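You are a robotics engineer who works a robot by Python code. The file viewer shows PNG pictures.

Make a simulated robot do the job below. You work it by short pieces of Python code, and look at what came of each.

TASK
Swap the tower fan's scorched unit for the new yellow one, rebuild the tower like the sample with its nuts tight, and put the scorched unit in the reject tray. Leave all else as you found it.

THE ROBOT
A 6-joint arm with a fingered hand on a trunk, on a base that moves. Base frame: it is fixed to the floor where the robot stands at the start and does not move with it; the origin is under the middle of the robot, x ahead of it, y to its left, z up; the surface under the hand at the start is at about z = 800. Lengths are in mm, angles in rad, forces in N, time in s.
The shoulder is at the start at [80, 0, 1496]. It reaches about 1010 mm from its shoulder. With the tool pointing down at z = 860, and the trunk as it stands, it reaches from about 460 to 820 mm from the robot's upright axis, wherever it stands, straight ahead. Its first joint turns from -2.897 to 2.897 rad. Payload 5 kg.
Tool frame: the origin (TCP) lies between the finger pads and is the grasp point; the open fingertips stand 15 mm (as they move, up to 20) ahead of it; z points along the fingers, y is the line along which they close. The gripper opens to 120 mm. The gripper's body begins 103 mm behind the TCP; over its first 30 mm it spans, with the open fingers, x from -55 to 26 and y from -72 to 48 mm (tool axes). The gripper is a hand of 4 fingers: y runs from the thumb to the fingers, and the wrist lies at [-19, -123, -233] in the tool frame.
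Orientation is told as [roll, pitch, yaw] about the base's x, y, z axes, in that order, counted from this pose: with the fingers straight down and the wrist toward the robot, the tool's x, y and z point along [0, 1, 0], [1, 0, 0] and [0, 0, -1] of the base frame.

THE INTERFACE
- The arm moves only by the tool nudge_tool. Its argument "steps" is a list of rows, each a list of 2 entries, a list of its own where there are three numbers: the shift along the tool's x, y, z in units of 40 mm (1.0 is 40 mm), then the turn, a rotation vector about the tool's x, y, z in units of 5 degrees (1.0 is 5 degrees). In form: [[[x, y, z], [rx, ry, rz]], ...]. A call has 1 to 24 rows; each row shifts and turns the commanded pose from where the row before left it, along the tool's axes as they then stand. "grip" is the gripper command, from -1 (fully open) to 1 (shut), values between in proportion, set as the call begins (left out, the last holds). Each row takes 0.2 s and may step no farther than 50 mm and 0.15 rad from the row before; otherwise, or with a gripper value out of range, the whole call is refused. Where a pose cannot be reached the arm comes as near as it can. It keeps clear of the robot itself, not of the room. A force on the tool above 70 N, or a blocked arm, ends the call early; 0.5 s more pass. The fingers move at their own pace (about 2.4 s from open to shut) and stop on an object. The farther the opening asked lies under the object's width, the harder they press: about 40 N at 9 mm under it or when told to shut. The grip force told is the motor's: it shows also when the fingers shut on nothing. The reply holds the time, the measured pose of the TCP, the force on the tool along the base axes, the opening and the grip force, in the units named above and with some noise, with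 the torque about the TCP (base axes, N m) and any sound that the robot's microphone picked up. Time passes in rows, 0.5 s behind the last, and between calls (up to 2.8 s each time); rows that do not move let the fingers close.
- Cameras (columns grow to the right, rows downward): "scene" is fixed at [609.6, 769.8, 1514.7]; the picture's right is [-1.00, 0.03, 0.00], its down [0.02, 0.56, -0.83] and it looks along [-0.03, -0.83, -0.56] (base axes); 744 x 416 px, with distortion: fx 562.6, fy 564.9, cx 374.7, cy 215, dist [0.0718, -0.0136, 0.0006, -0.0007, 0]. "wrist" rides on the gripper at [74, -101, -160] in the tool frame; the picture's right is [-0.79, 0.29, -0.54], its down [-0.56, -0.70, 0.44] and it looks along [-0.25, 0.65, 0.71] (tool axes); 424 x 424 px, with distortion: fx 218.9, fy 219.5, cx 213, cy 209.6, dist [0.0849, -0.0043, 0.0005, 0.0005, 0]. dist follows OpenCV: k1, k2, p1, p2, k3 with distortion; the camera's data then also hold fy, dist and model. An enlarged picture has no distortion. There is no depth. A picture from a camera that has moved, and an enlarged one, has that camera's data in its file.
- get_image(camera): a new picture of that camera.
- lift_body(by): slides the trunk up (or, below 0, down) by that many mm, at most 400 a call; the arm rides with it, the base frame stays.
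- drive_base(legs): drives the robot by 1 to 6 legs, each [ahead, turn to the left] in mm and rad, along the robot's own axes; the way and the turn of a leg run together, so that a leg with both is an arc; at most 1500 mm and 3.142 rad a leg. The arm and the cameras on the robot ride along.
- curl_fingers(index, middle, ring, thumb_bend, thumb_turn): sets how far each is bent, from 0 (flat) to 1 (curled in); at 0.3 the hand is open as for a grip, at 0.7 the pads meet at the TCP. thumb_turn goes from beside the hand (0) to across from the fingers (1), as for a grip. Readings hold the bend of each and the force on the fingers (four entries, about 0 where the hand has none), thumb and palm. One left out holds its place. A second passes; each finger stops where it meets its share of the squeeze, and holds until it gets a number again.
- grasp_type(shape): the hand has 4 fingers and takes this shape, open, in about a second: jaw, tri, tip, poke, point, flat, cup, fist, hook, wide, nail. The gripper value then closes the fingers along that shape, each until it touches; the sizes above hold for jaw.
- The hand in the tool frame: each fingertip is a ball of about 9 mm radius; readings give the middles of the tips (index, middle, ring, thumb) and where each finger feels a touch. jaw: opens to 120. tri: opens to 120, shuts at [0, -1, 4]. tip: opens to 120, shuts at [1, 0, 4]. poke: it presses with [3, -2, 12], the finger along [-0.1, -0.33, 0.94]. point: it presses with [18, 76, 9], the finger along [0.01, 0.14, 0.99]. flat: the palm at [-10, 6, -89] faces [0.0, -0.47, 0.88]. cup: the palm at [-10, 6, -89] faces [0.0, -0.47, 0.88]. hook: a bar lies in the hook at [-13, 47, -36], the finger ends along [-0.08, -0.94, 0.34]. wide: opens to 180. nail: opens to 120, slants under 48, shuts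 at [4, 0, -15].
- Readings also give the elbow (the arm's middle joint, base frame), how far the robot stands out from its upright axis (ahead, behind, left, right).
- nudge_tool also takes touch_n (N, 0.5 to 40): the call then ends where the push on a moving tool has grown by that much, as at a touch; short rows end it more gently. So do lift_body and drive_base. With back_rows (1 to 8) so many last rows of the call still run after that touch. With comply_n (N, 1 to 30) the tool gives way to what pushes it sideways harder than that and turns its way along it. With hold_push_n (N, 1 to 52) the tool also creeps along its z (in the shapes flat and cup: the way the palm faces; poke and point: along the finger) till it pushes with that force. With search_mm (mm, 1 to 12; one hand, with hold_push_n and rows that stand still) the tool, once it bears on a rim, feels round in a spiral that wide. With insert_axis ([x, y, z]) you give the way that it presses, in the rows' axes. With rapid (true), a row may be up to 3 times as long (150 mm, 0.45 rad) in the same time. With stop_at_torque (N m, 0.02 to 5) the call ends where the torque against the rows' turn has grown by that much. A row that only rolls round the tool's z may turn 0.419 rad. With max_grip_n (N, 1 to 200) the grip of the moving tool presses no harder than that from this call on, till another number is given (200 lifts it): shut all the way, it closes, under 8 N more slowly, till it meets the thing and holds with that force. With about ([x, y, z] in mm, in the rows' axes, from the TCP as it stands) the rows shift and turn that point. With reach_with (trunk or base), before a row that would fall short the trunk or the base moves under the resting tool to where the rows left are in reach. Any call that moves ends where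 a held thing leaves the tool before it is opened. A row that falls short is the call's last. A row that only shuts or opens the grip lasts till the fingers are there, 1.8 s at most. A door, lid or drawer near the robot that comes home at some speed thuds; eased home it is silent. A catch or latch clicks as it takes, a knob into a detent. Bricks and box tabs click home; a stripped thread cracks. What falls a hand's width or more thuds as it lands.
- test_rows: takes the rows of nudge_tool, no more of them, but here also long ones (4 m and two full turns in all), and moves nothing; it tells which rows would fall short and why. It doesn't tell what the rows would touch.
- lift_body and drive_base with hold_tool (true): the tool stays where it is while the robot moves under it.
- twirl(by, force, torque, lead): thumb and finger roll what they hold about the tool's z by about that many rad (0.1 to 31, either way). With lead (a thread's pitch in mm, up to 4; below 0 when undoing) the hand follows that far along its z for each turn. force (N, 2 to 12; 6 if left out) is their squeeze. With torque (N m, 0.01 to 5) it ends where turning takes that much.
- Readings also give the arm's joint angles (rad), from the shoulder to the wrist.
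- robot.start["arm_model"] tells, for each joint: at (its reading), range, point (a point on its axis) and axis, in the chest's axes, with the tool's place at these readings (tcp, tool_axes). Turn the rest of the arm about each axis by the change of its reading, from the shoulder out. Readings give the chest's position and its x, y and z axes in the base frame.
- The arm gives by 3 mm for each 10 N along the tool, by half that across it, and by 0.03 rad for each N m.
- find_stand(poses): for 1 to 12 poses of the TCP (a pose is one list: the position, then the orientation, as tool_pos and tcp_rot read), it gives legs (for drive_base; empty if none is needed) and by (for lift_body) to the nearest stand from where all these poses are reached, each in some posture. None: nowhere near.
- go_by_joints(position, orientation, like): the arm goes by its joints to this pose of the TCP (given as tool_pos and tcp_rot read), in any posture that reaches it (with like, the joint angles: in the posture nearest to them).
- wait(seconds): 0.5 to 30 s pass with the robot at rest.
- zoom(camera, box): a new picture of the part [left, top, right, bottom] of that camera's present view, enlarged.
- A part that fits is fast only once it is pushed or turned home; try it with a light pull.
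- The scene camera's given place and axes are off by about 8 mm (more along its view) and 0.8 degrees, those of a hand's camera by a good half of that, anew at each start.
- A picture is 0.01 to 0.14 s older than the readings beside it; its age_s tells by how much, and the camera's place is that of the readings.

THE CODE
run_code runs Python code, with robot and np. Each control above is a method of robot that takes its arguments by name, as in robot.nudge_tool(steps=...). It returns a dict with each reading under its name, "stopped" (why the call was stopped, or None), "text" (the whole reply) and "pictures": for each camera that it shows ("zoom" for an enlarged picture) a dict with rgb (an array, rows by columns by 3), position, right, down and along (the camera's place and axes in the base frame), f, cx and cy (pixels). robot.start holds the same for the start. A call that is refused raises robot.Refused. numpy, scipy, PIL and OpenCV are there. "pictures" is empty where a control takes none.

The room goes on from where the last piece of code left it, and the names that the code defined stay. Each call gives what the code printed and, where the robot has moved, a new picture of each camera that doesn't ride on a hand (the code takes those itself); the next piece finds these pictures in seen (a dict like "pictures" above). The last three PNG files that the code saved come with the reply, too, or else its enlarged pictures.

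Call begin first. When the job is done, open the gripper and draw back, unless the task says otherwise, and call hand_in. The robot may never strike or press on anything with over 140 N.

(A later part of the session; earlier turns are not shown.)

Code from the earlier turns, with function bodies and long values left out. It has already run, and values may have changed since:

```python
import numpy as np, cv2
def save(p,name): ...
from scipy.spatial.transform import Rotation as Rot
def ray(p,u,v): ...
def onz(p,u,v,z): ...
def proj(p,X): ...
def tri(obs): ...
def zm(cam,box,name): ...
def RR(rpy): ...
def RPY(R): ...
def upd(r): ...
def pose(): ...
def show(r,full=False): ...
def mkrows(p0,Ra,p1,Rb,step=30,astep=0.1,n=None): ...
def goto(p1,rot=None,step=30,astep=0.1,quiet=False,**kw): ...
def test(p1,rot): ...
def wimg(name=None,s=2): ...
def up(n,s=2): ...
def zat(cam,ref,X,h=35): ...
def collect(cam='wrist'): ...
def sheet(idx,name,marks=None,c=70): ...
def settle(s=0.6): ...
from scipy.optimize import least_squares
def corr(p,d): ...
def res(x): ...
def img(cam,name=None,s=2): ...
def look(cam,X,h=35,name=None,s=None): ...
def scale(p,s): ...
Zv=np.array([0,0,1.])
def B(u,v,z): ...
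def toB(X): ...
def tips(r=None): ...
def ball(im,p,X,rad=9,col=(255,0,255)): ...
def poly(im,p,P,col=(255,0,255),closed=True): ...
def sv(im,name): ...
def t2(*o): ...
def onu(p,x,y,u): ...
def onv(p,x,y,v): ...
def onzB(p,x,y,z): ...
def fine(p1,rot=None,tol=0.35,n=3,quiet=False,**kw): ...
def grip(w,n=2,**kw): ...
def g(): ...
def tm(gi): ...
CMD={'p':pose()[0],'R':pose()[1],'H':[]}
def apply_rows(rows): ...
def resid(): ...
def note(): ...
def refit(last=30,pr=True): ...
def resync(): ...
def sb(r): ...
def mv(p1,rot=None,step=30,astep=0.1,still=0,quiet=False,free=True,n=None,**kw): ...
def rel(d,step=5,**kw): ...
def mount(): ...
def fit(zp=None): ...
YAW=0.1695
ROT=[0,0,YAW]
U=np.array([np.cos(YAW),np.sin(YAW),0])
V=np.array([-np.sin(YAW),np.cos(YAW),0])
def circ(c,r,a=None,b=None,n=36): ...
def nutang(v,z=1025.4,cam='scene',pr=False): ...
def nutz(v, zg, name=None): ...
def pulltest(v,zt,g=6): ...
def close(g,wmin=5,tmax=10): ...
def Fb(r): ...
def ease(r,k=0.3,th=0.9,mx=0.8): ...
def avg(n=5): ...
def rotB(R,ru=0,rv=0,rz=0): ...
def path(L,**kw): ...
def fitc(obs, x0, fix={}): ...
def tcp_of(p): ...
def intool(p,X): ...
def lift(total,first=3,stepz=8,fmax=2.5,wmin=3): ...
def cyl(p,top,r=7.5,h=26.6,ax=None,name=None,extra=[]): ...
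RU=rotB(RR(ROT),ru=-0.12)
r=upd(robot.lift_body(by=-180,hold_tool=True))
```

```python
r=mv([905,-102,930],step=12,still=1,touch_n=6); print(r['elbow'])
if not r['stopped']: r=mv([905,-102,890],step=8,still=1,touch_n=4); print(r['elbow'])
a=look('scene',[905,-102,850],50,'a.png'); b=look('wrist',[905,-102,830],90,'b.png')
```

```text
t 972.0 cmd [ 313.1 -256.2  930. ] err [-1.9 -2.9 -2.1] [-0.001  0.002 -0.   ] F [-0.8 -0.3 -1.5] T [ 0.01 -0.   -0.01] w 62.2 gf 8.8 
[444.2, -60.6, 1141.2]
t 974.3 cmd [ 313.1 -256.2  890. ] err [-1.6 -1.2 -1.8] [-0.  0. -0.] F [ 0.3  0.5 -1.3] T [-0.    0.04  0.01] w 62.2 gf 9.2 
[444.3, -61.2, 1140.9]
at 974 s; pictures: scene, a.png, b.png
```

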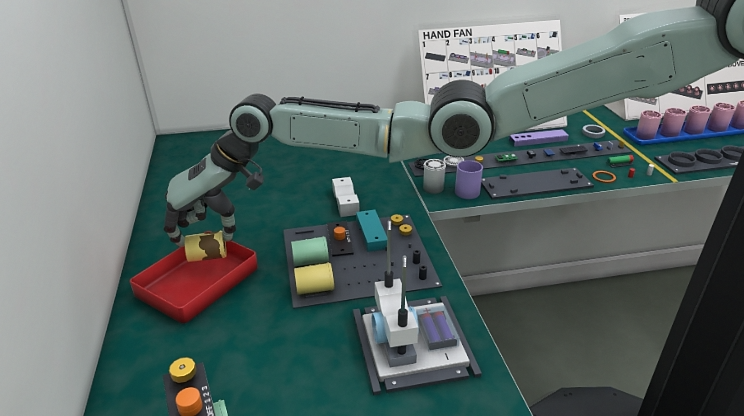

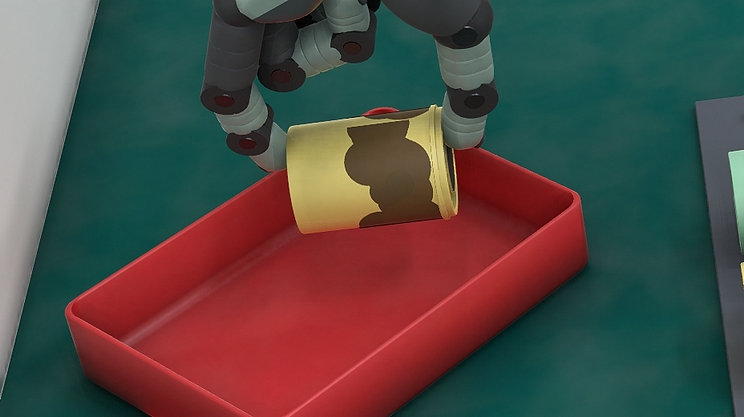

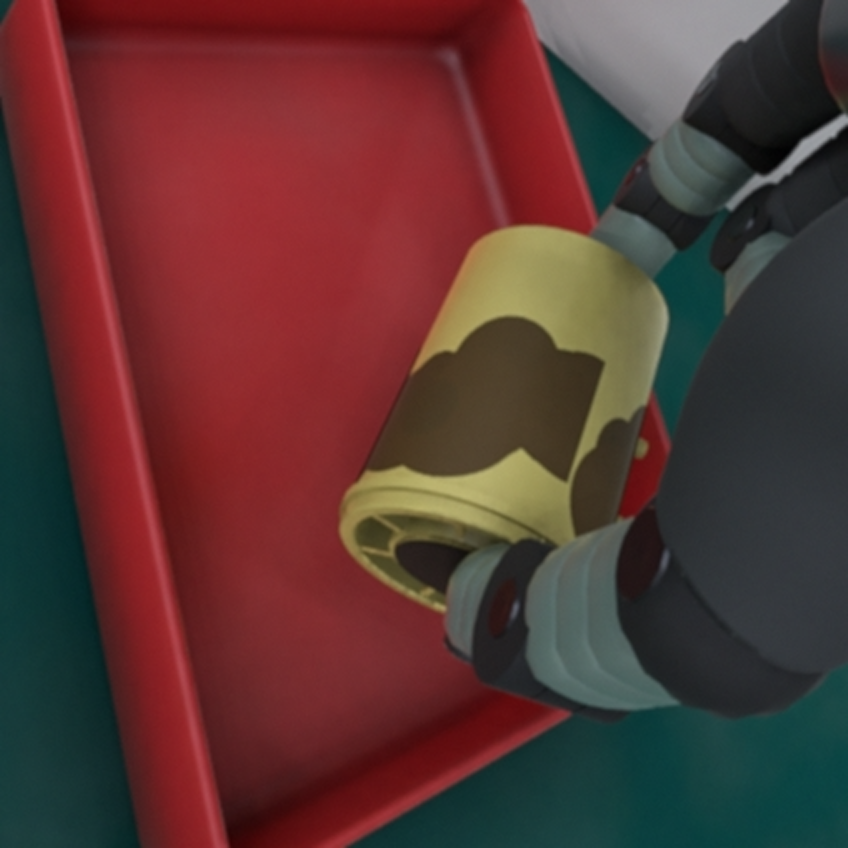

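```python
r=rel([0,0,-30],step=4,touch_n=3,free=False)
if not r['stopped']: r=rel([0,0,-20],step=1,touch_n=2.5,free=False)
r=settle(); sb(r)
a=look('scene',[905,-102,840],50,'a.png')
if CMD['p'][2]<853:
    grip(80,n=4)
    r=rel([0,0,70],step=6,still=1)
b=look('scene',[905,-102,830],50,'b.png'); c=look('wrist',[905,-102,830],90,'c.png')
```

```text
t 976.5 cmd [ 313.1 -256.2  860. ] err [-1.9 -2.5 -0.6] [-0.  0. -0.] F [-0.1 -0.6 -1.4] T [-0.01 -0.02  0.01] w 62.2 gf 8.9 
t 979.3 cmd [ 313.1 -256.2  849.4] err [-0.6 -2.5  0. ] [-0.001  0.002 -0.   ] F [ 0.2  0.2 -0.4] T [-0.01 -0.02  0.01] w 62.2 gf 9.5 STOP stopped in row 12: the force on the tool changed by as much as was asked; the commanded pose now lies on the row's line, as far along as the tool got
t 979.9 cmd [ 313.1 -256.2  849.4] err [-0.6 -2.5 -0.1] [-0.001  0.002 -0.   ] F [ 0.  -0.1  0.4] T [0.02 0.06 0.01] w 62.2 gf 9.1 
t 981.9 cmd [ 313.1 -256.2  849.4] err [-0.5 -2.5 -0.3] [-0.  0. -0.] F [ 0.1 -0.1  0.2] T [-0.05  0.02  0.  ] w 80.4 gf 0.0 
t 984.7 cmd [ 313.1 -256.2  919.4] err [-1.4 -2.4  1.7] [-0.  0. -0.] F [-0.4 -0.1 -0.1] T [0.01 0.01 0.02] w 80.4 gf 0.0
at 985 s; pictures: scene, a.png, b.png, c.png
```

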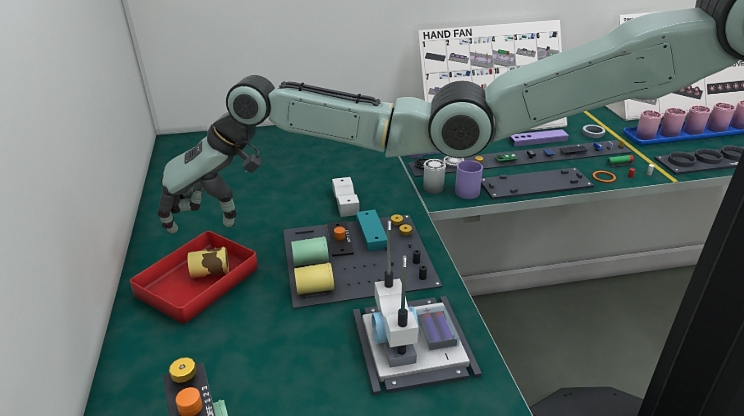

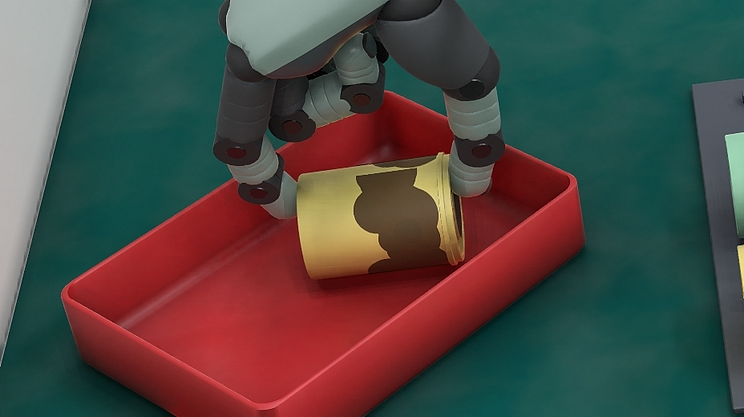

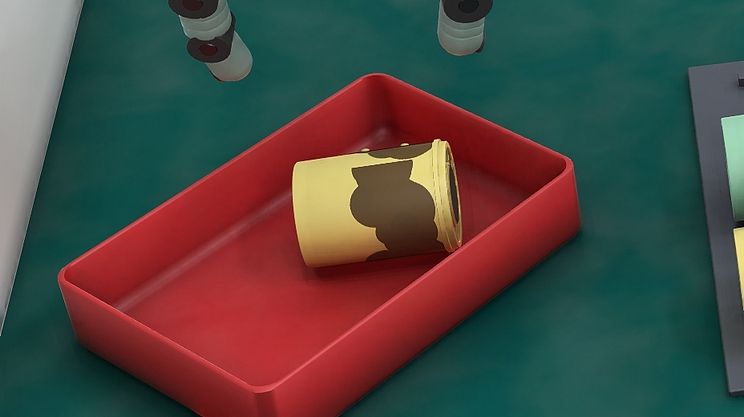

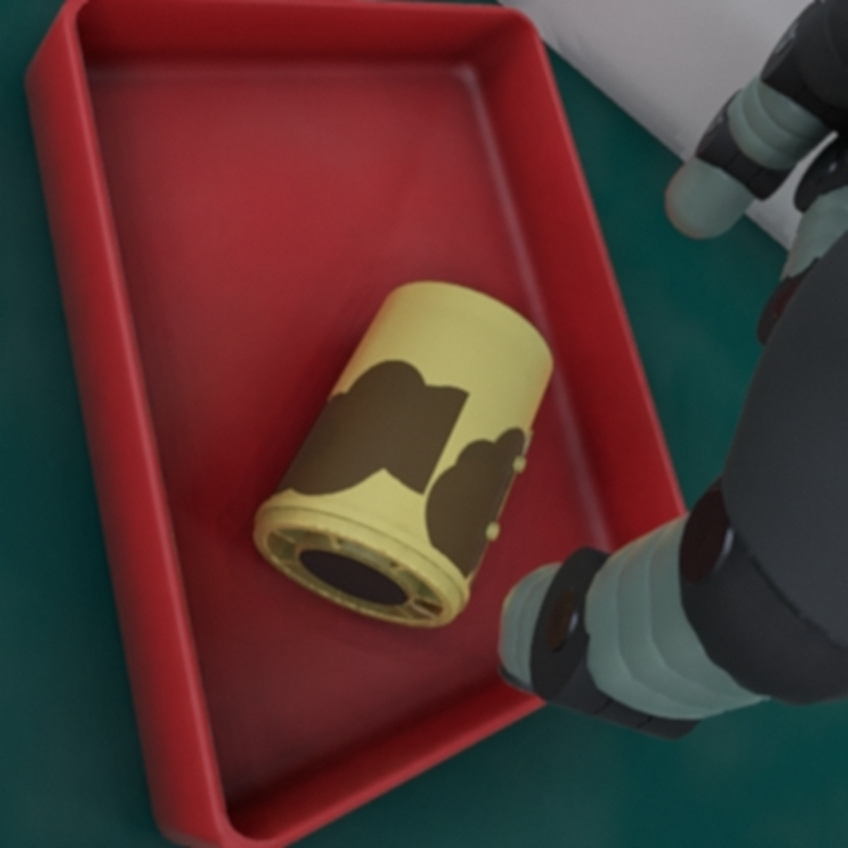

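```python
r=mv([800,-140,990],step=20,still=1)
r=upd(robot.lift_body(by=178,hold_tool=True)); sb(r); print(r['elbow'],r['chest position'])
grip(86,n=3)
for P in[(130,-180,970),(118,-168,945),(114,-164,925),(116,-166,905)]: mv(B(*P),RU,step=30,still=1)
refit(4)
a=look('scene',B(114,-166,840),35,'a.png'); b=look('wrist',B(114,-166,835),70,'b.png')
```

```text
t 986.6 cmd [ 203.2 -276.   990. ] err [-0.2 -2.1  3. ] [-0.  0. -0.] F [-0.3  0.2 -0.1] T [ 0.03  0.   -0.03] w 80.4 gf 0.0 
t 989.9 cmd [ 203.2 -276.   990. ] err [-0.6 -2.   2.7] [-0.  0. -0.] F [ 0.4 -0.2 -0.5] T [-0.03  0.01  0.  ] w 80.4 gf 0.1 
[345.0, -69.2, 1186.7] [0.0, 0.3, 1493.4]
t 990.9 cmd [ 203.2 -276.   990. ] err [-0.5 -2.1  3.1] [-0.  0. -0.] F [-0.2  0.2  0. ] T [ 0.02  0.01 -0.02] w 85.8 gf 0.2 
t 992.4 cmd [ 130. -180.  970.] err [-1.  -2.7  2.6] [-0.003 -0.001  0.001] F [ 0.7 -0.1 -0.3] T [-0.01  0.01 -0.02] w 85.8 gf 0.0 
t 993.2 cmd [ 118. -168.  945.] err [-2.2 -2.2  3.4] [-0.001 -0.001  0.001] F [-0.2  0.  -1.2] T [ 0.   -0.03  0.03] w 85.8 gf 0.0 
t 993.8 cmd [ 114. -164.  925.] err [-0.2 -2.3  3.1] [-0.001  0.001  0.002] F [0.6 0.5 0.3] T [ 0.02 -0.01  0.02] w 85.8 gf 0.0 
t 994.4 cmd [ 116. -166.  905.] err [-0.6 -1.5  5.8] [-0.001  0.001  0.002] F [-0.2 -1.1  0.2] T [ 0.01 -0.   -0.01] w 85.8 gf 0.1 
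refit 4 [-0.6052 -2.317   3.725  -0.0012 -0.0003  0.0014] rms [0.7036 0.5012 1.2356 0.0008 0.0011 0.    ]
at 994 s; pictures: scene, a.png, b.png
```

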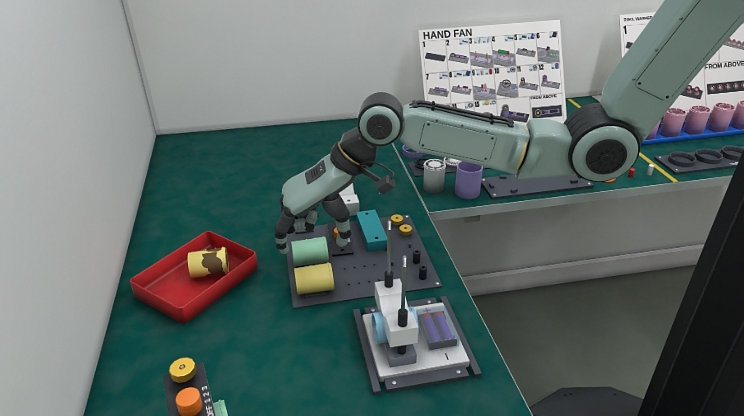

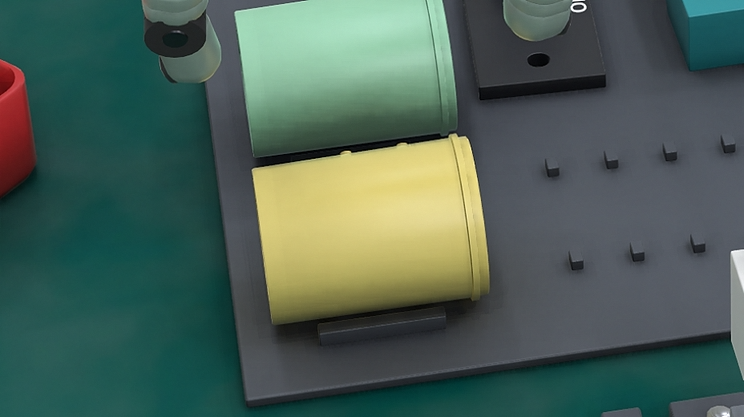

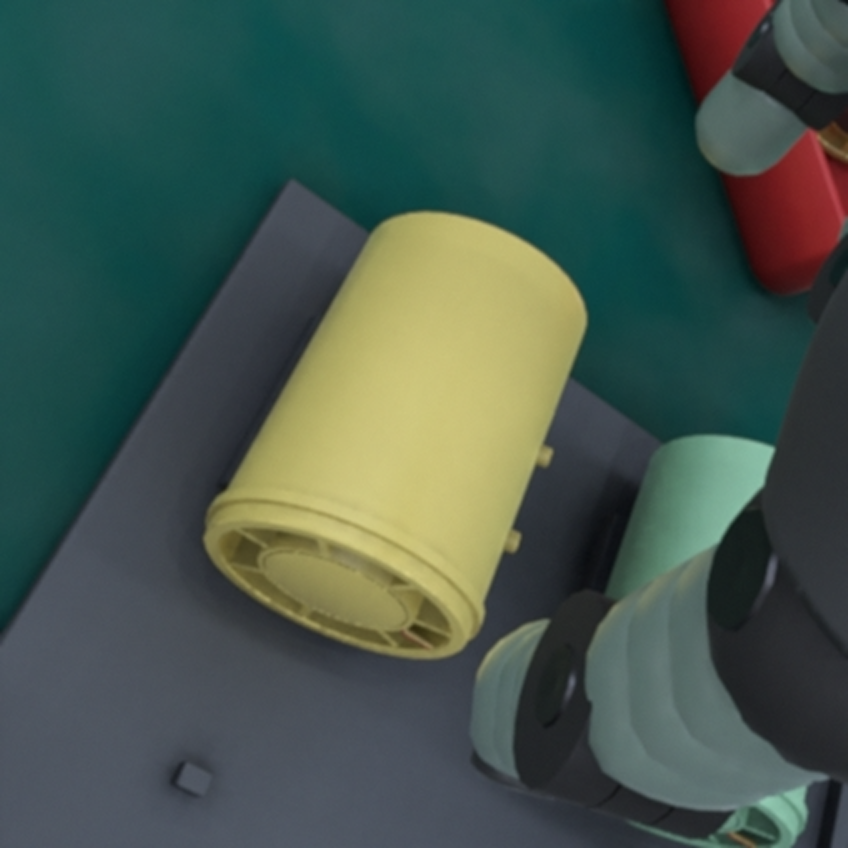

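```python
rear=fitc([(b,[(378,228),(430,211),(500,228),(560,268),(587,320)]),(a,[(252,169),(258,240),(273,322)])],(148,-166,830,24.3),{3:24.3}); print(rear)
front=fitc([(b,[(206,545),(250,595),(340,642),(420,659),(462,648)]),(a,[(468,140),(483,210),(489,280)])],(80,-166,830,24.3),{3:24.8}); print(front)
print('hub',onu(b,335,588,front[0][0]),'tcp',toB(tcp_of(b)[0]).round(1),toB(CMD['p']).round(1))
r=mv(B(116,-165.5,870),RU,step=5,still=1,touch_n=3)
r=mv(B(116,-165.5,849),RU,step=3,still=2,touch_n=3)
r=close(9,wmin=40)
a=look('scene',B(114,-166,840),35,'a.png'); b=look('wrist',B(114,-166,835),70,'b.png')
```

```text
(array([ 149. , -164.7,  833. ,   24.3]), np.float64(1.0))
(array([  81.1, -165.5,  831.9,   24.8]), np.float64(0.7))
hub [  81.1 -163.6  835.6] tcp [ 113.4 -168.1  910.2] [ 115.  -168.2  908.7]
t 996.5 cmd [ 116.  -165.5  870. ] err [-2.1  0.9 -2.9] [-0.001 -0.001  0.001] F [ 0.1 -0.1 -0.4] T [-0.   -0.02  0.  ] w 85.8 gf 0.0 
t 998.5 cmd [ 116.  -165.5  849. ] err [-0.4  1.2 -1.6] [-0.001 -0.001  0.001] F [-0.4  0.2 -0.5] T [ 0.01 -0.02  0.01] w 85.8 gf 0.1 
t 1000.9 cmd [ 116.  -165.5  849. ] err [-0.5  1.2 -1.7] [-0.001 -0.001  0.001] F [-0.2  0.   0.2] T [ 0.01 -0.    0.03] w 62.2 gf 9.2 
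 ff [8.6, 0.0, 0.1, 0.1, 8.5, 0.0] tips [[0.4, 40.0, 5.2], [-11.8, -3.3, -67.8], [-32.5, -5.8, -77.3], [-0.9, -42.4, 3.1]] touch [[0.9, 32.9, 5.2], None, None, [-0.1, -34.1, 4.0]]
at 1001 s; pictures: scene, a.png, b.png
```

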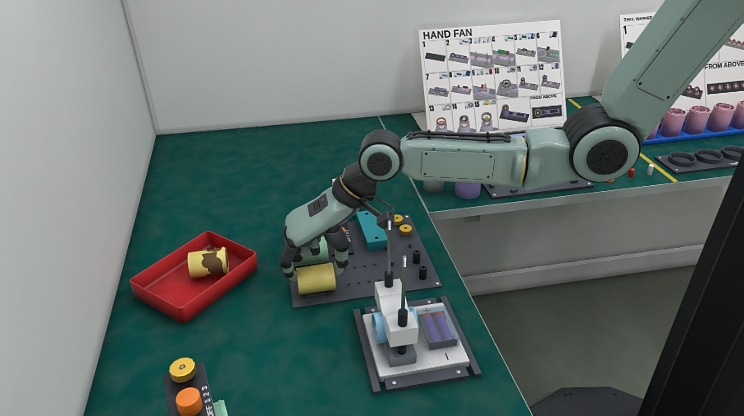

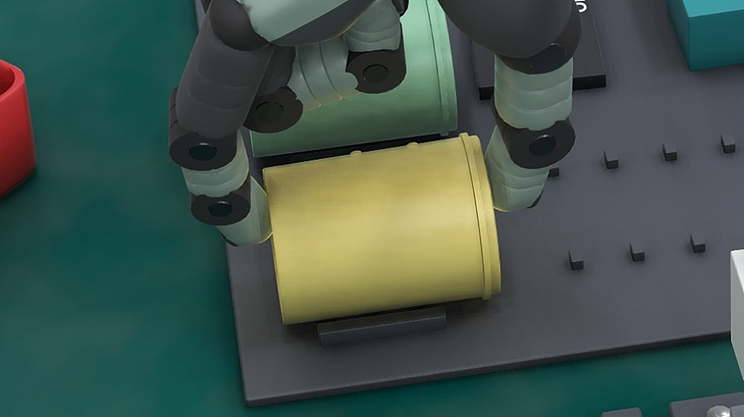

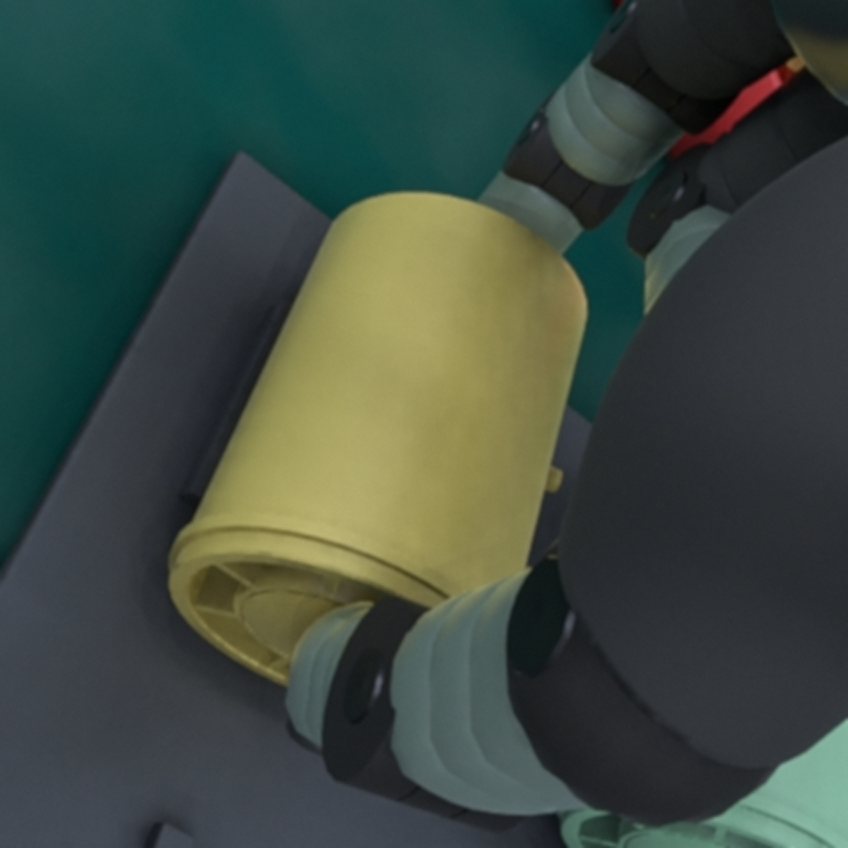

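```python
r=rel([0,0,6],step=2,still=2,free=False)
r=path([((116,-165.5,900),6),((90,-150,1050),15),((70,-110,1090),15),((3.5,1,1090),15),((3.5,1,1075),5)])
refit(4)
if not r['stopped']: r=mv(B(3.5,1,945),step=5,still=2,touch_n=3)
a=look('scene',B(0,0,915),35,'a.png'); b=look('wrist',B(-10,0,915),80,'b.png')
```

```text
t 1002.1 cmd [ 116.  -165.5  855. ] err [ 0.5  2.1 -2.3] [-0.001 -0.001  0.001] F [ 0.   0.1 -0.5] T [-0.01  0.   -0.01] w 62.2 gf 9.3 
t 1004.0 cmd [ 116.  -165.5  900. ] err [-1.3  2.1 -2.1] [-0.001 -0.001  0.001] F [-0.9 -0.1  0.1] T [0.   0.01 0.03] w 62.2 gf 9.0 
t 1006.6 cmd [  90. -150. 1050.] err [-1.3  0.8 -1.6] [-0.001 -0.002  0.001] F [ 1.   0.3 -0.3] T [-0.04  0.01 -0.03] w 62.2 gf 9.8 
t 1007.9 cmd [  70. -110. 1090.] err [-1.3  4.  -1.4] [-0.003 -0.001  0.001] F [ 0.3 -0.2 -0.6] T [-0.01  0.02  0.01] w 62.2 gf 9.2 
t 1010.2 cmd [   3.5    1.  1090. ] err [-1.1  1.2 -1.5] [-0.003 -0.001  0.001] F [-0.7 -0.6 -0.5] T [-0.02  0.   -0.03] w 62.3 gf 9.3 
t 1011.0 cmd [   3.5    1.  1075. ] err [-1.2  1.5 -0.7] [-0.001  0.001  0.002] F [ 0.5  0.8 -0.6] T [0.04 0.   0.  ] w 62.3 gf 9.1 
refit 4 [-1.532   1.6283 -1.3    -0.0017 -0.0007  0.0015] rms [0.2993 1.1865 0.4487 0.001  0.0011 0.    ]
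t 1017.2 cmd [  3.5   1.  945. ] err [-0.9 -1.2 -0.2] [ 0.001 -0.     0.   ] F [-0.1 -0.  -0.4] T [-0.02 -0.01 -0.03] w 62.3 gf 9.1
at 1017 s; pictures: scene, a.png, b.png
```

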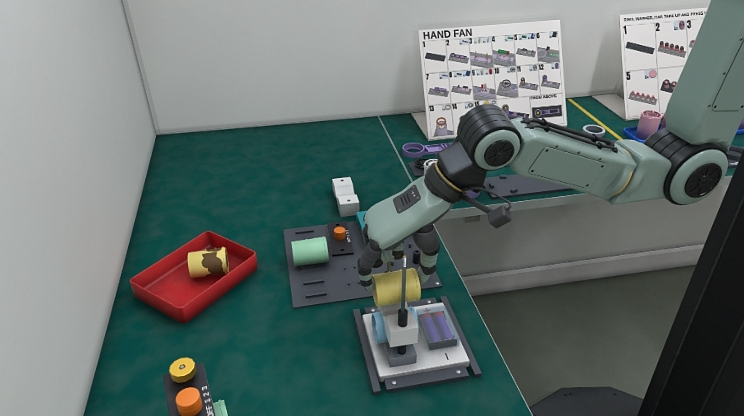

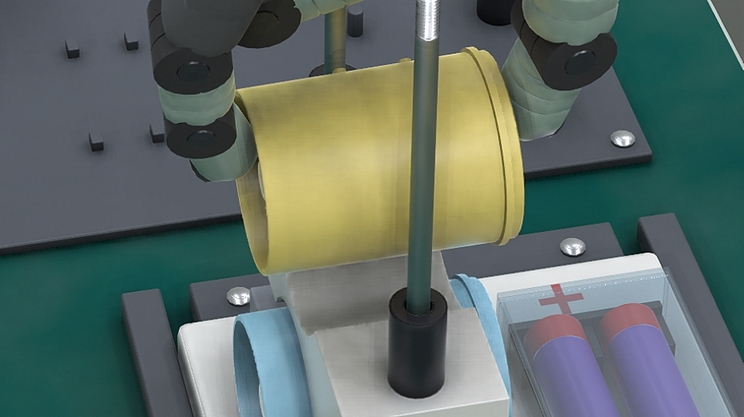

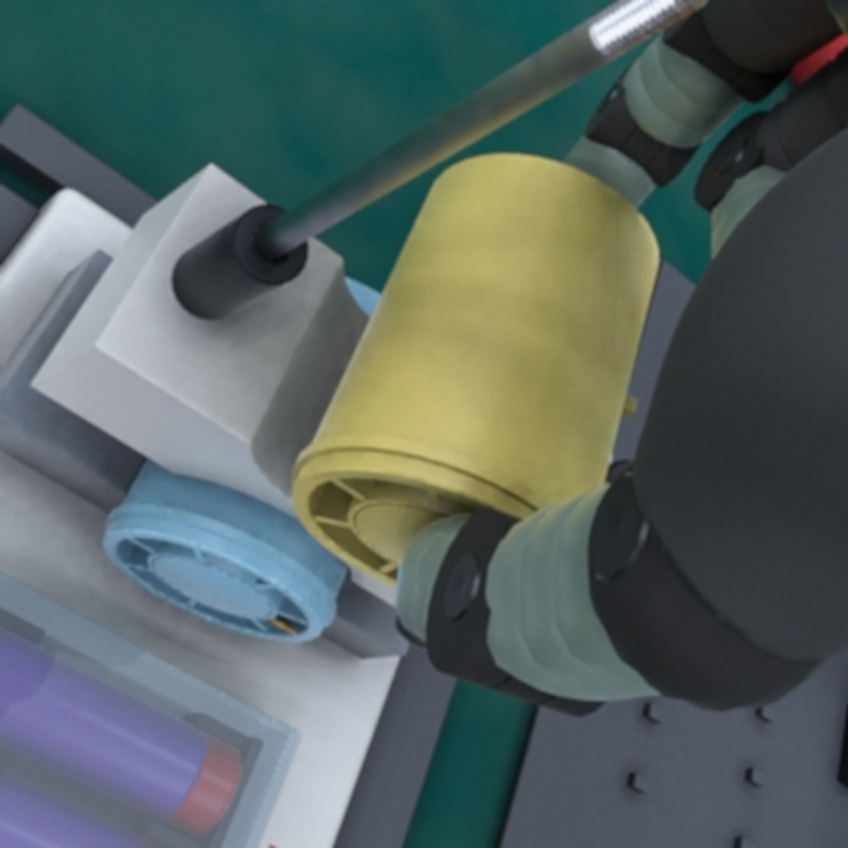

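```python
rear=fitc([(b,[(440,178),(500,153),(570,166),(635,210),(659,255)]),(a,[(236,93),(258,160),(269,240),(262,273),(243,215)])],(33,0,929,24.3),{3:24.3}); print(rear)
front=fitc([(b,[(292,495),(320,540),(390,582)]),(a,[(487,52),(512,110),(524,190),(517,235)])],(-34,0,929,24.3),{3:24.8}); print(front)
print('blue front',fitc([(b,[(106,545),(150,595),(230,632),(290,642),(325,632)]),(a,[(476,280),(498,330),(509,390)])],(-34,0,850,24.3),{3:24.8}))
print('blue rear',fitc([(a,[(236,318),(233,345),(238,400),(250,345),(257,400)])],(33,0,850,24.3),{1:0,2:850.5,3:24.3}))
print('spacer',t2((a,418,304),(b,272,245)),'saddle',onzB(b,211,163,896),onzB(b,96,346,896))
```

```text
(array([ 33.4,  -0.4, 931.1,  24.3]), np.float64(1.4))
(array([-34. ,  -0.5, 931.4,  24.8]), np.float64(1.0))
blue front (array([-34. ,  -1. , 849.8,  24.8]), np.float64(1.8))
blue rear (array([ 33.8,   0. , 850.5,  24.3]), np.float64(1.3))
spacer (array([ -0.6,  46.3, 923.5]), [array([-0.5, -0.6]), array([-1.1,  0.2])]) saddle [ 22.6  57.9 896. ] [-21.5  57.5 896. ]
at 1017 s; pictures: none, as the robot has not moved
```

```python
r=rel([0,0.2,-14],step=2,touch_n=2.5,free=False)
if not r['stopped']: r=rel([0,0,-12],step=0.7,touch_n=2.5,free=False)
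r=settle(); sb(r); print(r['finger forces'],r.get('touch'))
a=look('scene',B(0,0,905),35,'a.png'); b=look('wrist',B(-10,0,915),80,'b.png')
```

```text
t 1019.3 cmd [  3.5   1.2 931. ] err [-0.4 -0.9  1.4] [ 0.001 -0.     0.   ] F [0.2 0.5 0.3] T [-0.02 -0.06  0.03] w 62.3 gf 9.0 
t 1022.3 cmd [  3.5   1.2 924.3] err [-1.3 -0.7  0. ] [ 0.001 -0.     0.   ] F [-0.  -0.2  0.7] T [ 0.   -0.04  0.  ] w 62.2 gf 9.1 STOP stopped in row 13: the force on the tool changed by as much as was asked; the commanded pose now lies on the row's line, as far along as the tool got
t 1022.9 cmd [  3.5   1.2 924.3] err [-1.2 -0.1  0.7] [ 0.001 -0.     0.   ] F [-0.  -0.   0.8] T [-0.01 -0.06  0.03] w 62.2 gf 9.7 
[8.7, 0.1, 0.1, 0.0, 8.4, 0.0] [[0.0, 32.8, 4.8], None, None, [1.4, -34.8, 3.9]]
at 1023 s; pictures: scene, a.png, b.png
```

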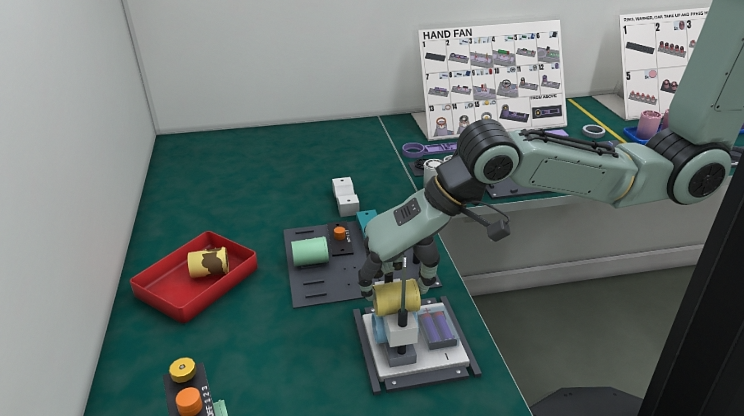

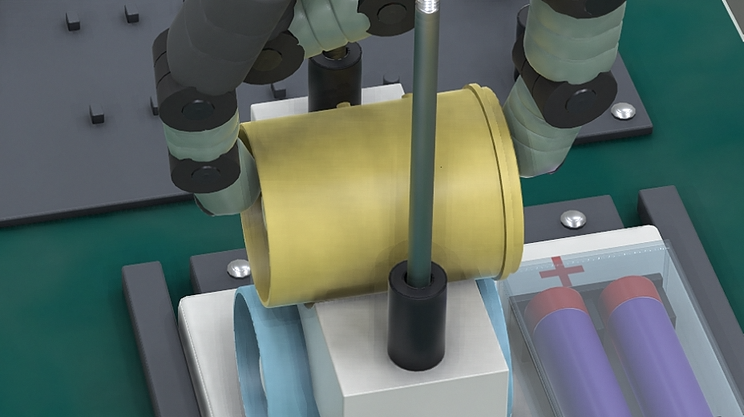

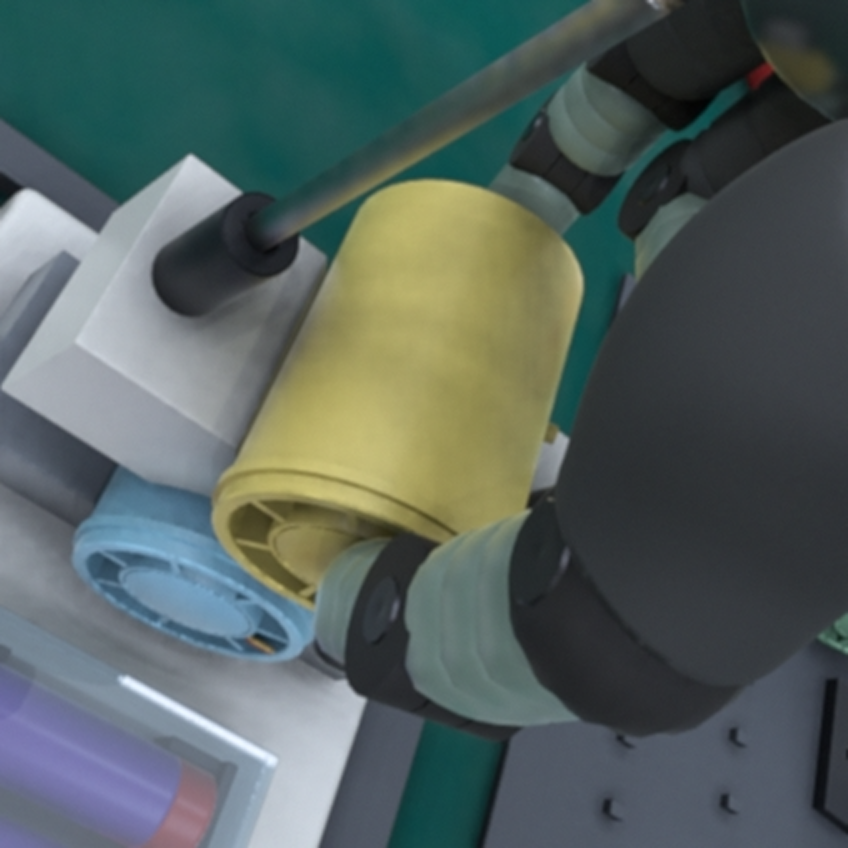

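```python
grip(84,n=4)
r=rel([0,0,60],step=4,still=1,touch_n=3)
if not r['stopped']: r=mv(B(3.5,1,1075),step=10,still=1)
r=mv(B(10,-50,1070),ROT,step=20,still=2)
a=look('scene',B(0,0,895),40,'a.png'); b=look('wrist',B(-15,0,900),55,'b.png')
```

```text
t 1024.9 cmd [  3.5   1.2 924.3] err [-1.2 -0.1  0.5] [ 0.001 -0.     0.   ] F [ 0.2 -0.   0.4] T [-0.01  0.02  0.02] w 84.2 gf 0.0 
t 1028.3 cmd [  3.5   1.2 984.3] err [ 0.7 -1.1 -0.4] [ 0.001 -0.     0.   ] F [ 0.8 -0.5 -0.1] T [0.03 0.   0.01] w 84.2 gf 0.1 
t 1030.7 cmd [   3.5    1.  1075. ] err [-0.2 -0.6  0.5] [ 0.001 -0.     0.   ] F [ 0.1 -0.4  0.3] T [-0.   -0.02  0.03] w 84.2 gf 0.0 
t 1031.8 cmd [  10.  -50. 1070.] err [-0.4 -2.1  0.1] [ 0.003  0.004 -0.007] F [ 0.1 -0.4  0.1] T [ 0.    0.   -0.01] w 84.2 gf 0.0
at 1032 s; pictures: scene, a.png, b.png
```

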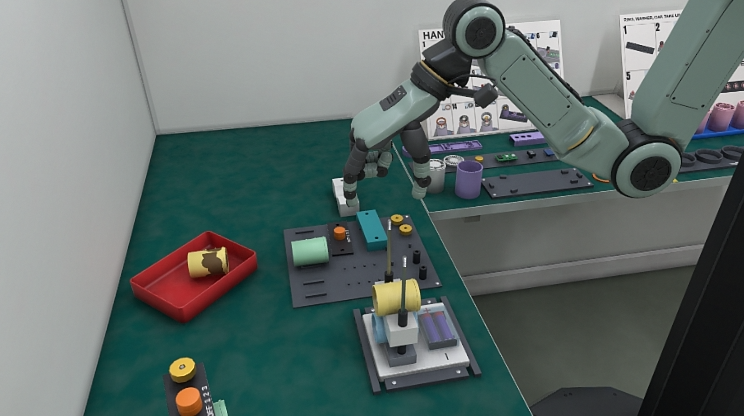

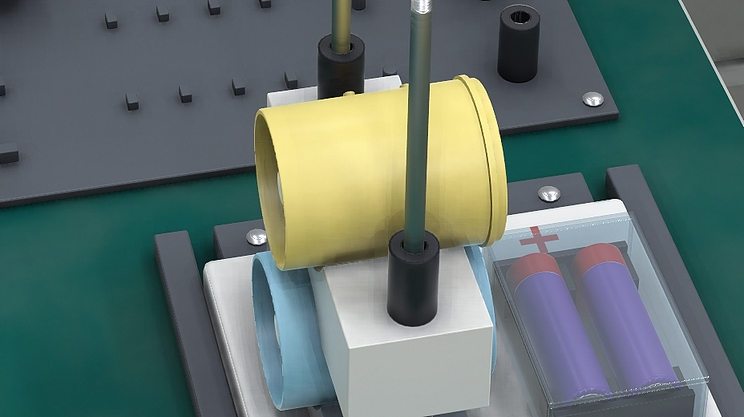

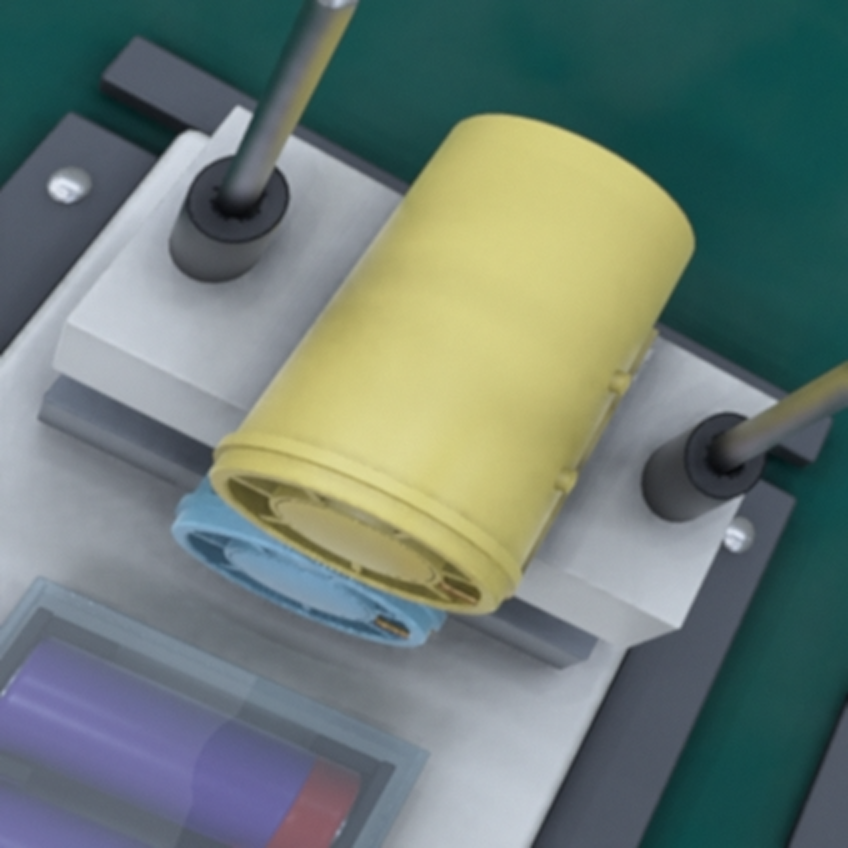

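```python
print('yellow rear',fitc([(a,[(257,115),(255,160),(266,230),(284,215),(272,140)]),(b,[(460,122),(510,114),(590,145),(665,197),(694,238)])],(33,0,909,24.3),{3:24.3}))
print('blue rear',fitc([(a,[(255,258),(252,300),(263,370),(281,350),(270,285)])],(33,0,850,24.3),{1:0,2:850.5,3:24.3}))
upd(robot.grasp_type(shape='tri')); grip(62,n=4)
path([((10,-250,1060),40),((10,-420,950),40),((12,-424,920),30),((8,-428,900),30),((10,-426,880),30)]); refit(4)
a=look('scene',B(7,-455,825),25,'a.png'); b=look('wrist',B(7,-440,825),70,'b.png')
```

```text
yellow rear (array([ 32. ,  -0.8, 907. ,  24.3]), np.float64(1.7))
blue rear (array([ 33.3,   0. , 850.5,  24.3]), np.float64(1.1))
t 1035.1 cmd [  10.  -50. 1070.] err [-0.5 -1.6  0.1] [ 0.001  0.003 -0.007] F [-0.  -0.   0.1] T [-0.   -0.02 -0.01] w 61.9 gf 0.1 
t 1037.0 cmd [  10. -250. 1060.] err [-1.  -1.1  0.6] [ 0.001  0.003 -0.007] F [-0.1 -0.3 -0.2] T [-0.01  0.02  0.01] w 62.0 gf 0.1 
t 1038.8 cmd [  10. -420.  950.] err [-1.8 -0.1  1.3] [ 0.001  0.003 -0.007] F [ 1.4  0.1 -0.2] T [0.01 0.02 0.03] w 62.0 gf 0.0 
t 1039.7 cmd [  12. -424.  920.] err [-2.8 -1.1 -1.5] [ 0.001  0.003 -0.007] F [-0.2 -0.1  0.5] T [-0.02 -0.06  0.02] w 62.0 gf 0.0 
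t 1040.4 cmd [   8. -428.  900.] err [-2.5 -0.4 -0.3] [ 0.002  0.001 -0.01 ] F [-0.  -0.2  0. ] T [ 0.04  0.01 -0.01] w 62.0 gf 0.1 
t 1041.3 cmd [  10. -426.  880.] err [-4.   0.  -1.7] [ 0.001  0.003 -0.006] F [0.5 0.3 0.1] T [-0.02  0.01  0.01] w 62.0 gf 0.0 
refit 4 [-2.6403 -0.8499 -0.55    0.0016  0.0031 -0.007 ] rms [0.7218 0.4125 1.1897 0.0001 0.0009 0.0015]
at 1041 s; pictures: scene, a.png, b.png
```

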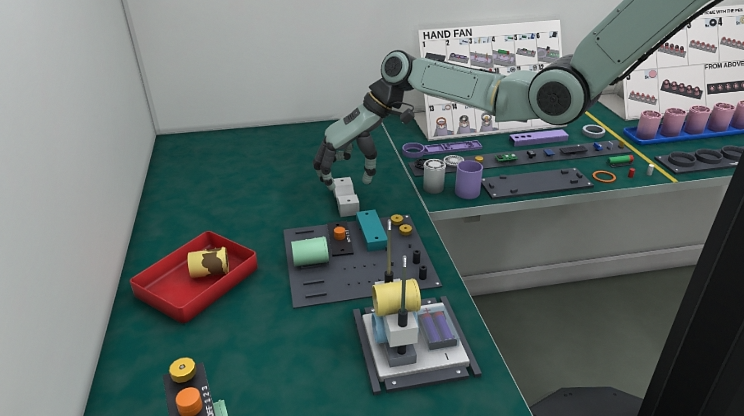

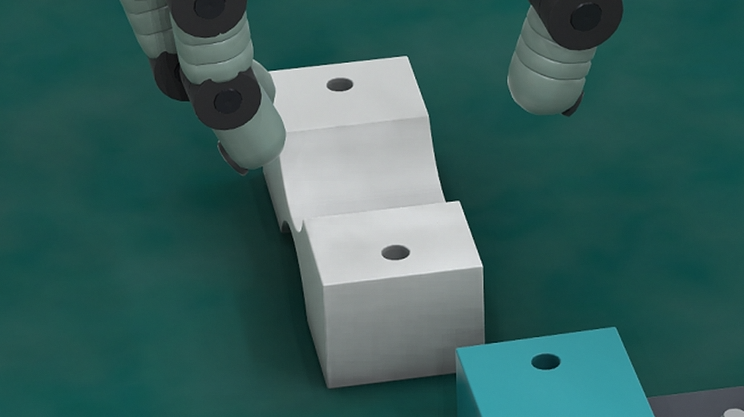

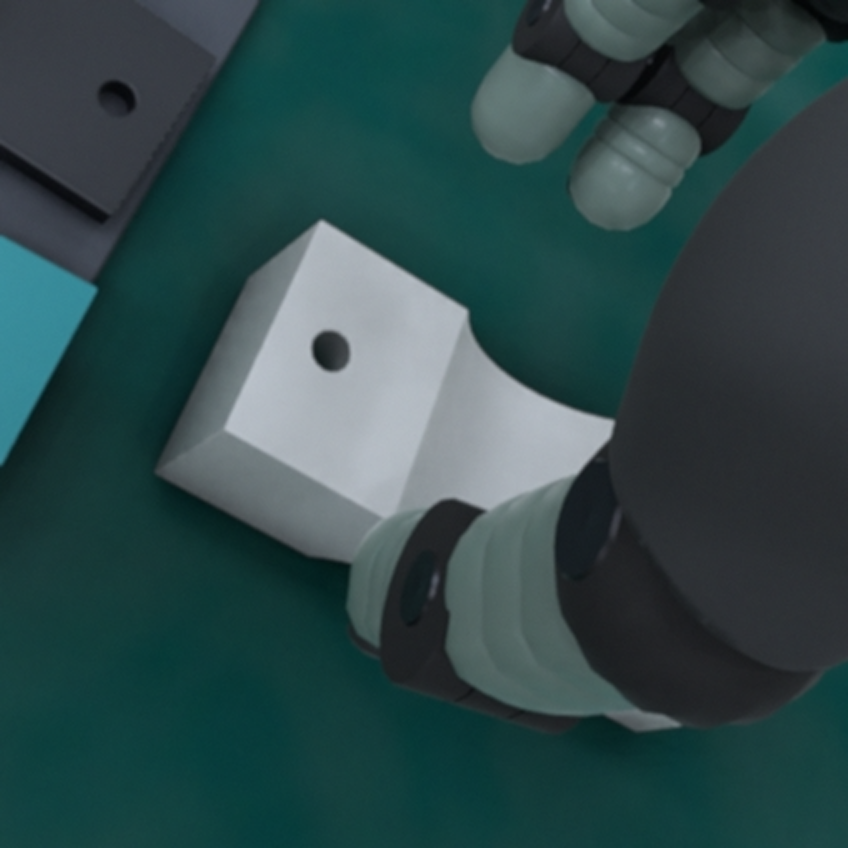

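```python
BM=np.array([U,V,Zv]).T
def fitbox(obs,x0,land=[],fix={},pr=True):
    ps=[]
    for o in obs+land:
        if not any(o[0] is q for q in ps): ps.append(o[0])
    def cams(x):
        return [corr(p,x[6+6*i:12+6*i]) for i,p in enumerate(ps)]
    def W(x,m): return B(*x[:3])+BM@(Rot.from_rotvec(x[3:6]).as_matrix()@np.array(m,float))
    def f(x):
        cs=cams(x); out=[]
        for p,m,q in obs: out+=list((proj(cs[[p is k for k in ps].index(True)],W(x,m))-q)/1.2)
        for p,X,q in land: out+=list((proj(cs[[p is k for k in ps].index(True)],X)-q)/1.0)
        for i,p in enumerate(ps):
            sg=[.15,.15,.15,.0001,.0001,.0001] if p['position'][1]>700 else [.8,.8,.8,.0015,.0015,.0015]
            out+=list(x[6+6*i:12+6*i]/sg)
        for k,v in fix.items(): out.append((x[k]-v)/(0.2 if k<3 else 0.001))
        return np.array(out)
    s=least_squares(f,np.r_[x0,np.zeros(6-len(x0)),np.zeros(6*len(ps))],x_scale='jac'); x=s.x
    sd=np.sqrt(np.diag(np.linalg.inv(s.jac.T@s.jac)))
    if pr:
        print('pose',x[:3].round(2),x[3:6].round(4),'sd',sd[:3].round(2),sd[3:6].round(4)); print(' res',(s.fun[:2*len(obs+land)]*1.2).round(0).astype(int).tolist())
    return x[:6],(lambda m: toB(W(x,m))),cams(x)
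HW,HL=22,58
x,Wf,cs=fitbox([(a,(0,46,0),(396,252)),(a,(0,-46,0),(340,84)),(a,(-HW,HL,0),(483,266)),(a,(HW,HL,0),(323,286)),(a,(-HW,-HL,0),(408,56)),(a,(-HW,HL,-33),(484,368)),(a,(HW,HL,-33),(329,387)),
 (b,(0,46,0),(331,351)),(b,(-HW,HL,0),(225,430)),(b,(HW,HL,0),(321,219)),(b,(-HW,HL,-33),(155,471)),(b,(HW,HL,-33),(247,279))],[7,-460,834])
print(toB(tcp_of(b)[0]).round(1),toB(tcp_of(cs[1])[0]).round(1),toB(CMD['p']).round(1))
```

```text
pose [   7.16 -460.3   835.49] [-0.0009  0.01    0.0077] sd [0.26 0.84 0.58] [0.003  0.0044 0.0025]
 res [-1, 1, 0, 1, 0, 0, 0, 0, 0, 0, 2, -1, -1, 0, 0, 0, -1, -1, 0, 1, -1, 2, 3, -2]
[   4.9 -425.8  879.9] [   4.8 -426.4  880.6] [   7.2 -426.3  879.4]
at 1041 s; pictures: none, as the robot has not moved
```

```python
r=mv(B(11.5,-427,850),[0,0,YAW+0.006],step=8,still=1,touch_n=3)
r=mv(B(11.5,-427,829.5),step=3,still=1,touch_n=3)
r=close(18)
r=rel([0,0,8],step=2,still=2,free=False)
r=path([((11.5,-427,900),8),((10,-250,1075),15),((3.5,-80,1085),15),((3.5,33,1085),12),((3.5,33,1070),5)]); refit(3)
a=look('scene',B(0,10,1050),38,'a.png'); b=look('wrist',B(0,40,1050),45,'b.png'); c=look('wrist',B(-20,-58,1055),35,'c.png')
```

```text
t 1042.9 cmd [  11.5 -427.   850. ] err [ 0.4 -0.6 -1.3] [ 0.002 -0.007  0.004] F [-0.2 -0.2  0.9] T [-0.03  0.01 -0.01] w 62.0 gf 0.1 
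t 1043.9 cmd [  11.5 -427.   848.5] err [ 0.5 -0.9  0. ] [ 0.001 -0.007  0.005] F [-1.5 -0.4  0. ] T [-0.   -0.02 -0.06] w 62.1 gf 0.1 STOP stopped in row 3: the force on the tool changed by as much as was asked; the commanded pose now lies on the row's line, as far along as the tool got
t 1047.3 cmd [  11.5 -427.   848.5] err [ 0.6 -0.8 -0.3] [ 0.006 -0.005  0.004] F [ 0.3 -0.2 -0.3] T [0.02 0.02 0.01] w 0.0 gf 17.9 
 ff [0.1, 0.0, 0.0, 0.1, 0.0, 0.0] tips [[11.1, 4.6, 4.1], [-11.9, 3.1, 3.3], [-33.5, -6.8, -75.6], [0.9, -4.5, 1.5]] touch None
t 1048.7 cmd [  11.5 -427.   856.5] err [-1.7 -1.1 -0.5] [ 0.003 -0.007  0.002] F [ 0.2 -0.3 -0. ] T [-0.02  0.    0.03] w 0.0 gf 17.4 
t 1050.3 cmd [  11.5 -427.   900. ] err [-2.3  1.2 -0.4] [ 0.003 -0.007  0.002] F [0.3 0.2 0.4] T [0.   0.01 0.01] w 0.0 gf 18.3 
t 1054.1 cmd [  10. -250. 1075.] err [0.7 0.1 1.2] [ 0.001 -0.007  0.001] F [-0.6 -0.1  0.6] T [-0.05 -0.   -0.02] w 0.0 gf 17.9 
t 1057.1 cmd [   3.5  -80.  1085. ] err [-2.4 -1.6 -0.1] [ 0.003 -0.005  0.004] F [-0.2 -0.2  0.8] T [-0.   -0.01  0.01] w 0.0 gf 18.1 
t 1059.5 cmd [   3.5   33.  1085. ] err [-2.1  1.2 -0.1] [ 0.002 -0.005  0.004] F [-0.2 -0.3 -0.5] T [-0.   -0.01 -0.03] w 0.0 gf 18.5 
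t 1060.6 cmd [   3.5   33.  1070. ] err [-1.9  2.1  1.5] [ 0.003 -0.005  0.004] F [ 0.2 -0.7 -0.3] T [-0.01  0.03  0.02] w 0.0 gf 18.0 
refit 3 [-2.2036  0.2132  0.4333  0.0029 -0.0046  0.0031] rms [0.1067 1.5978 0.7045 0.0005 0.0001 0.    ]
at 1061 s; pictures: scene, a.png, b.png, c.png
```

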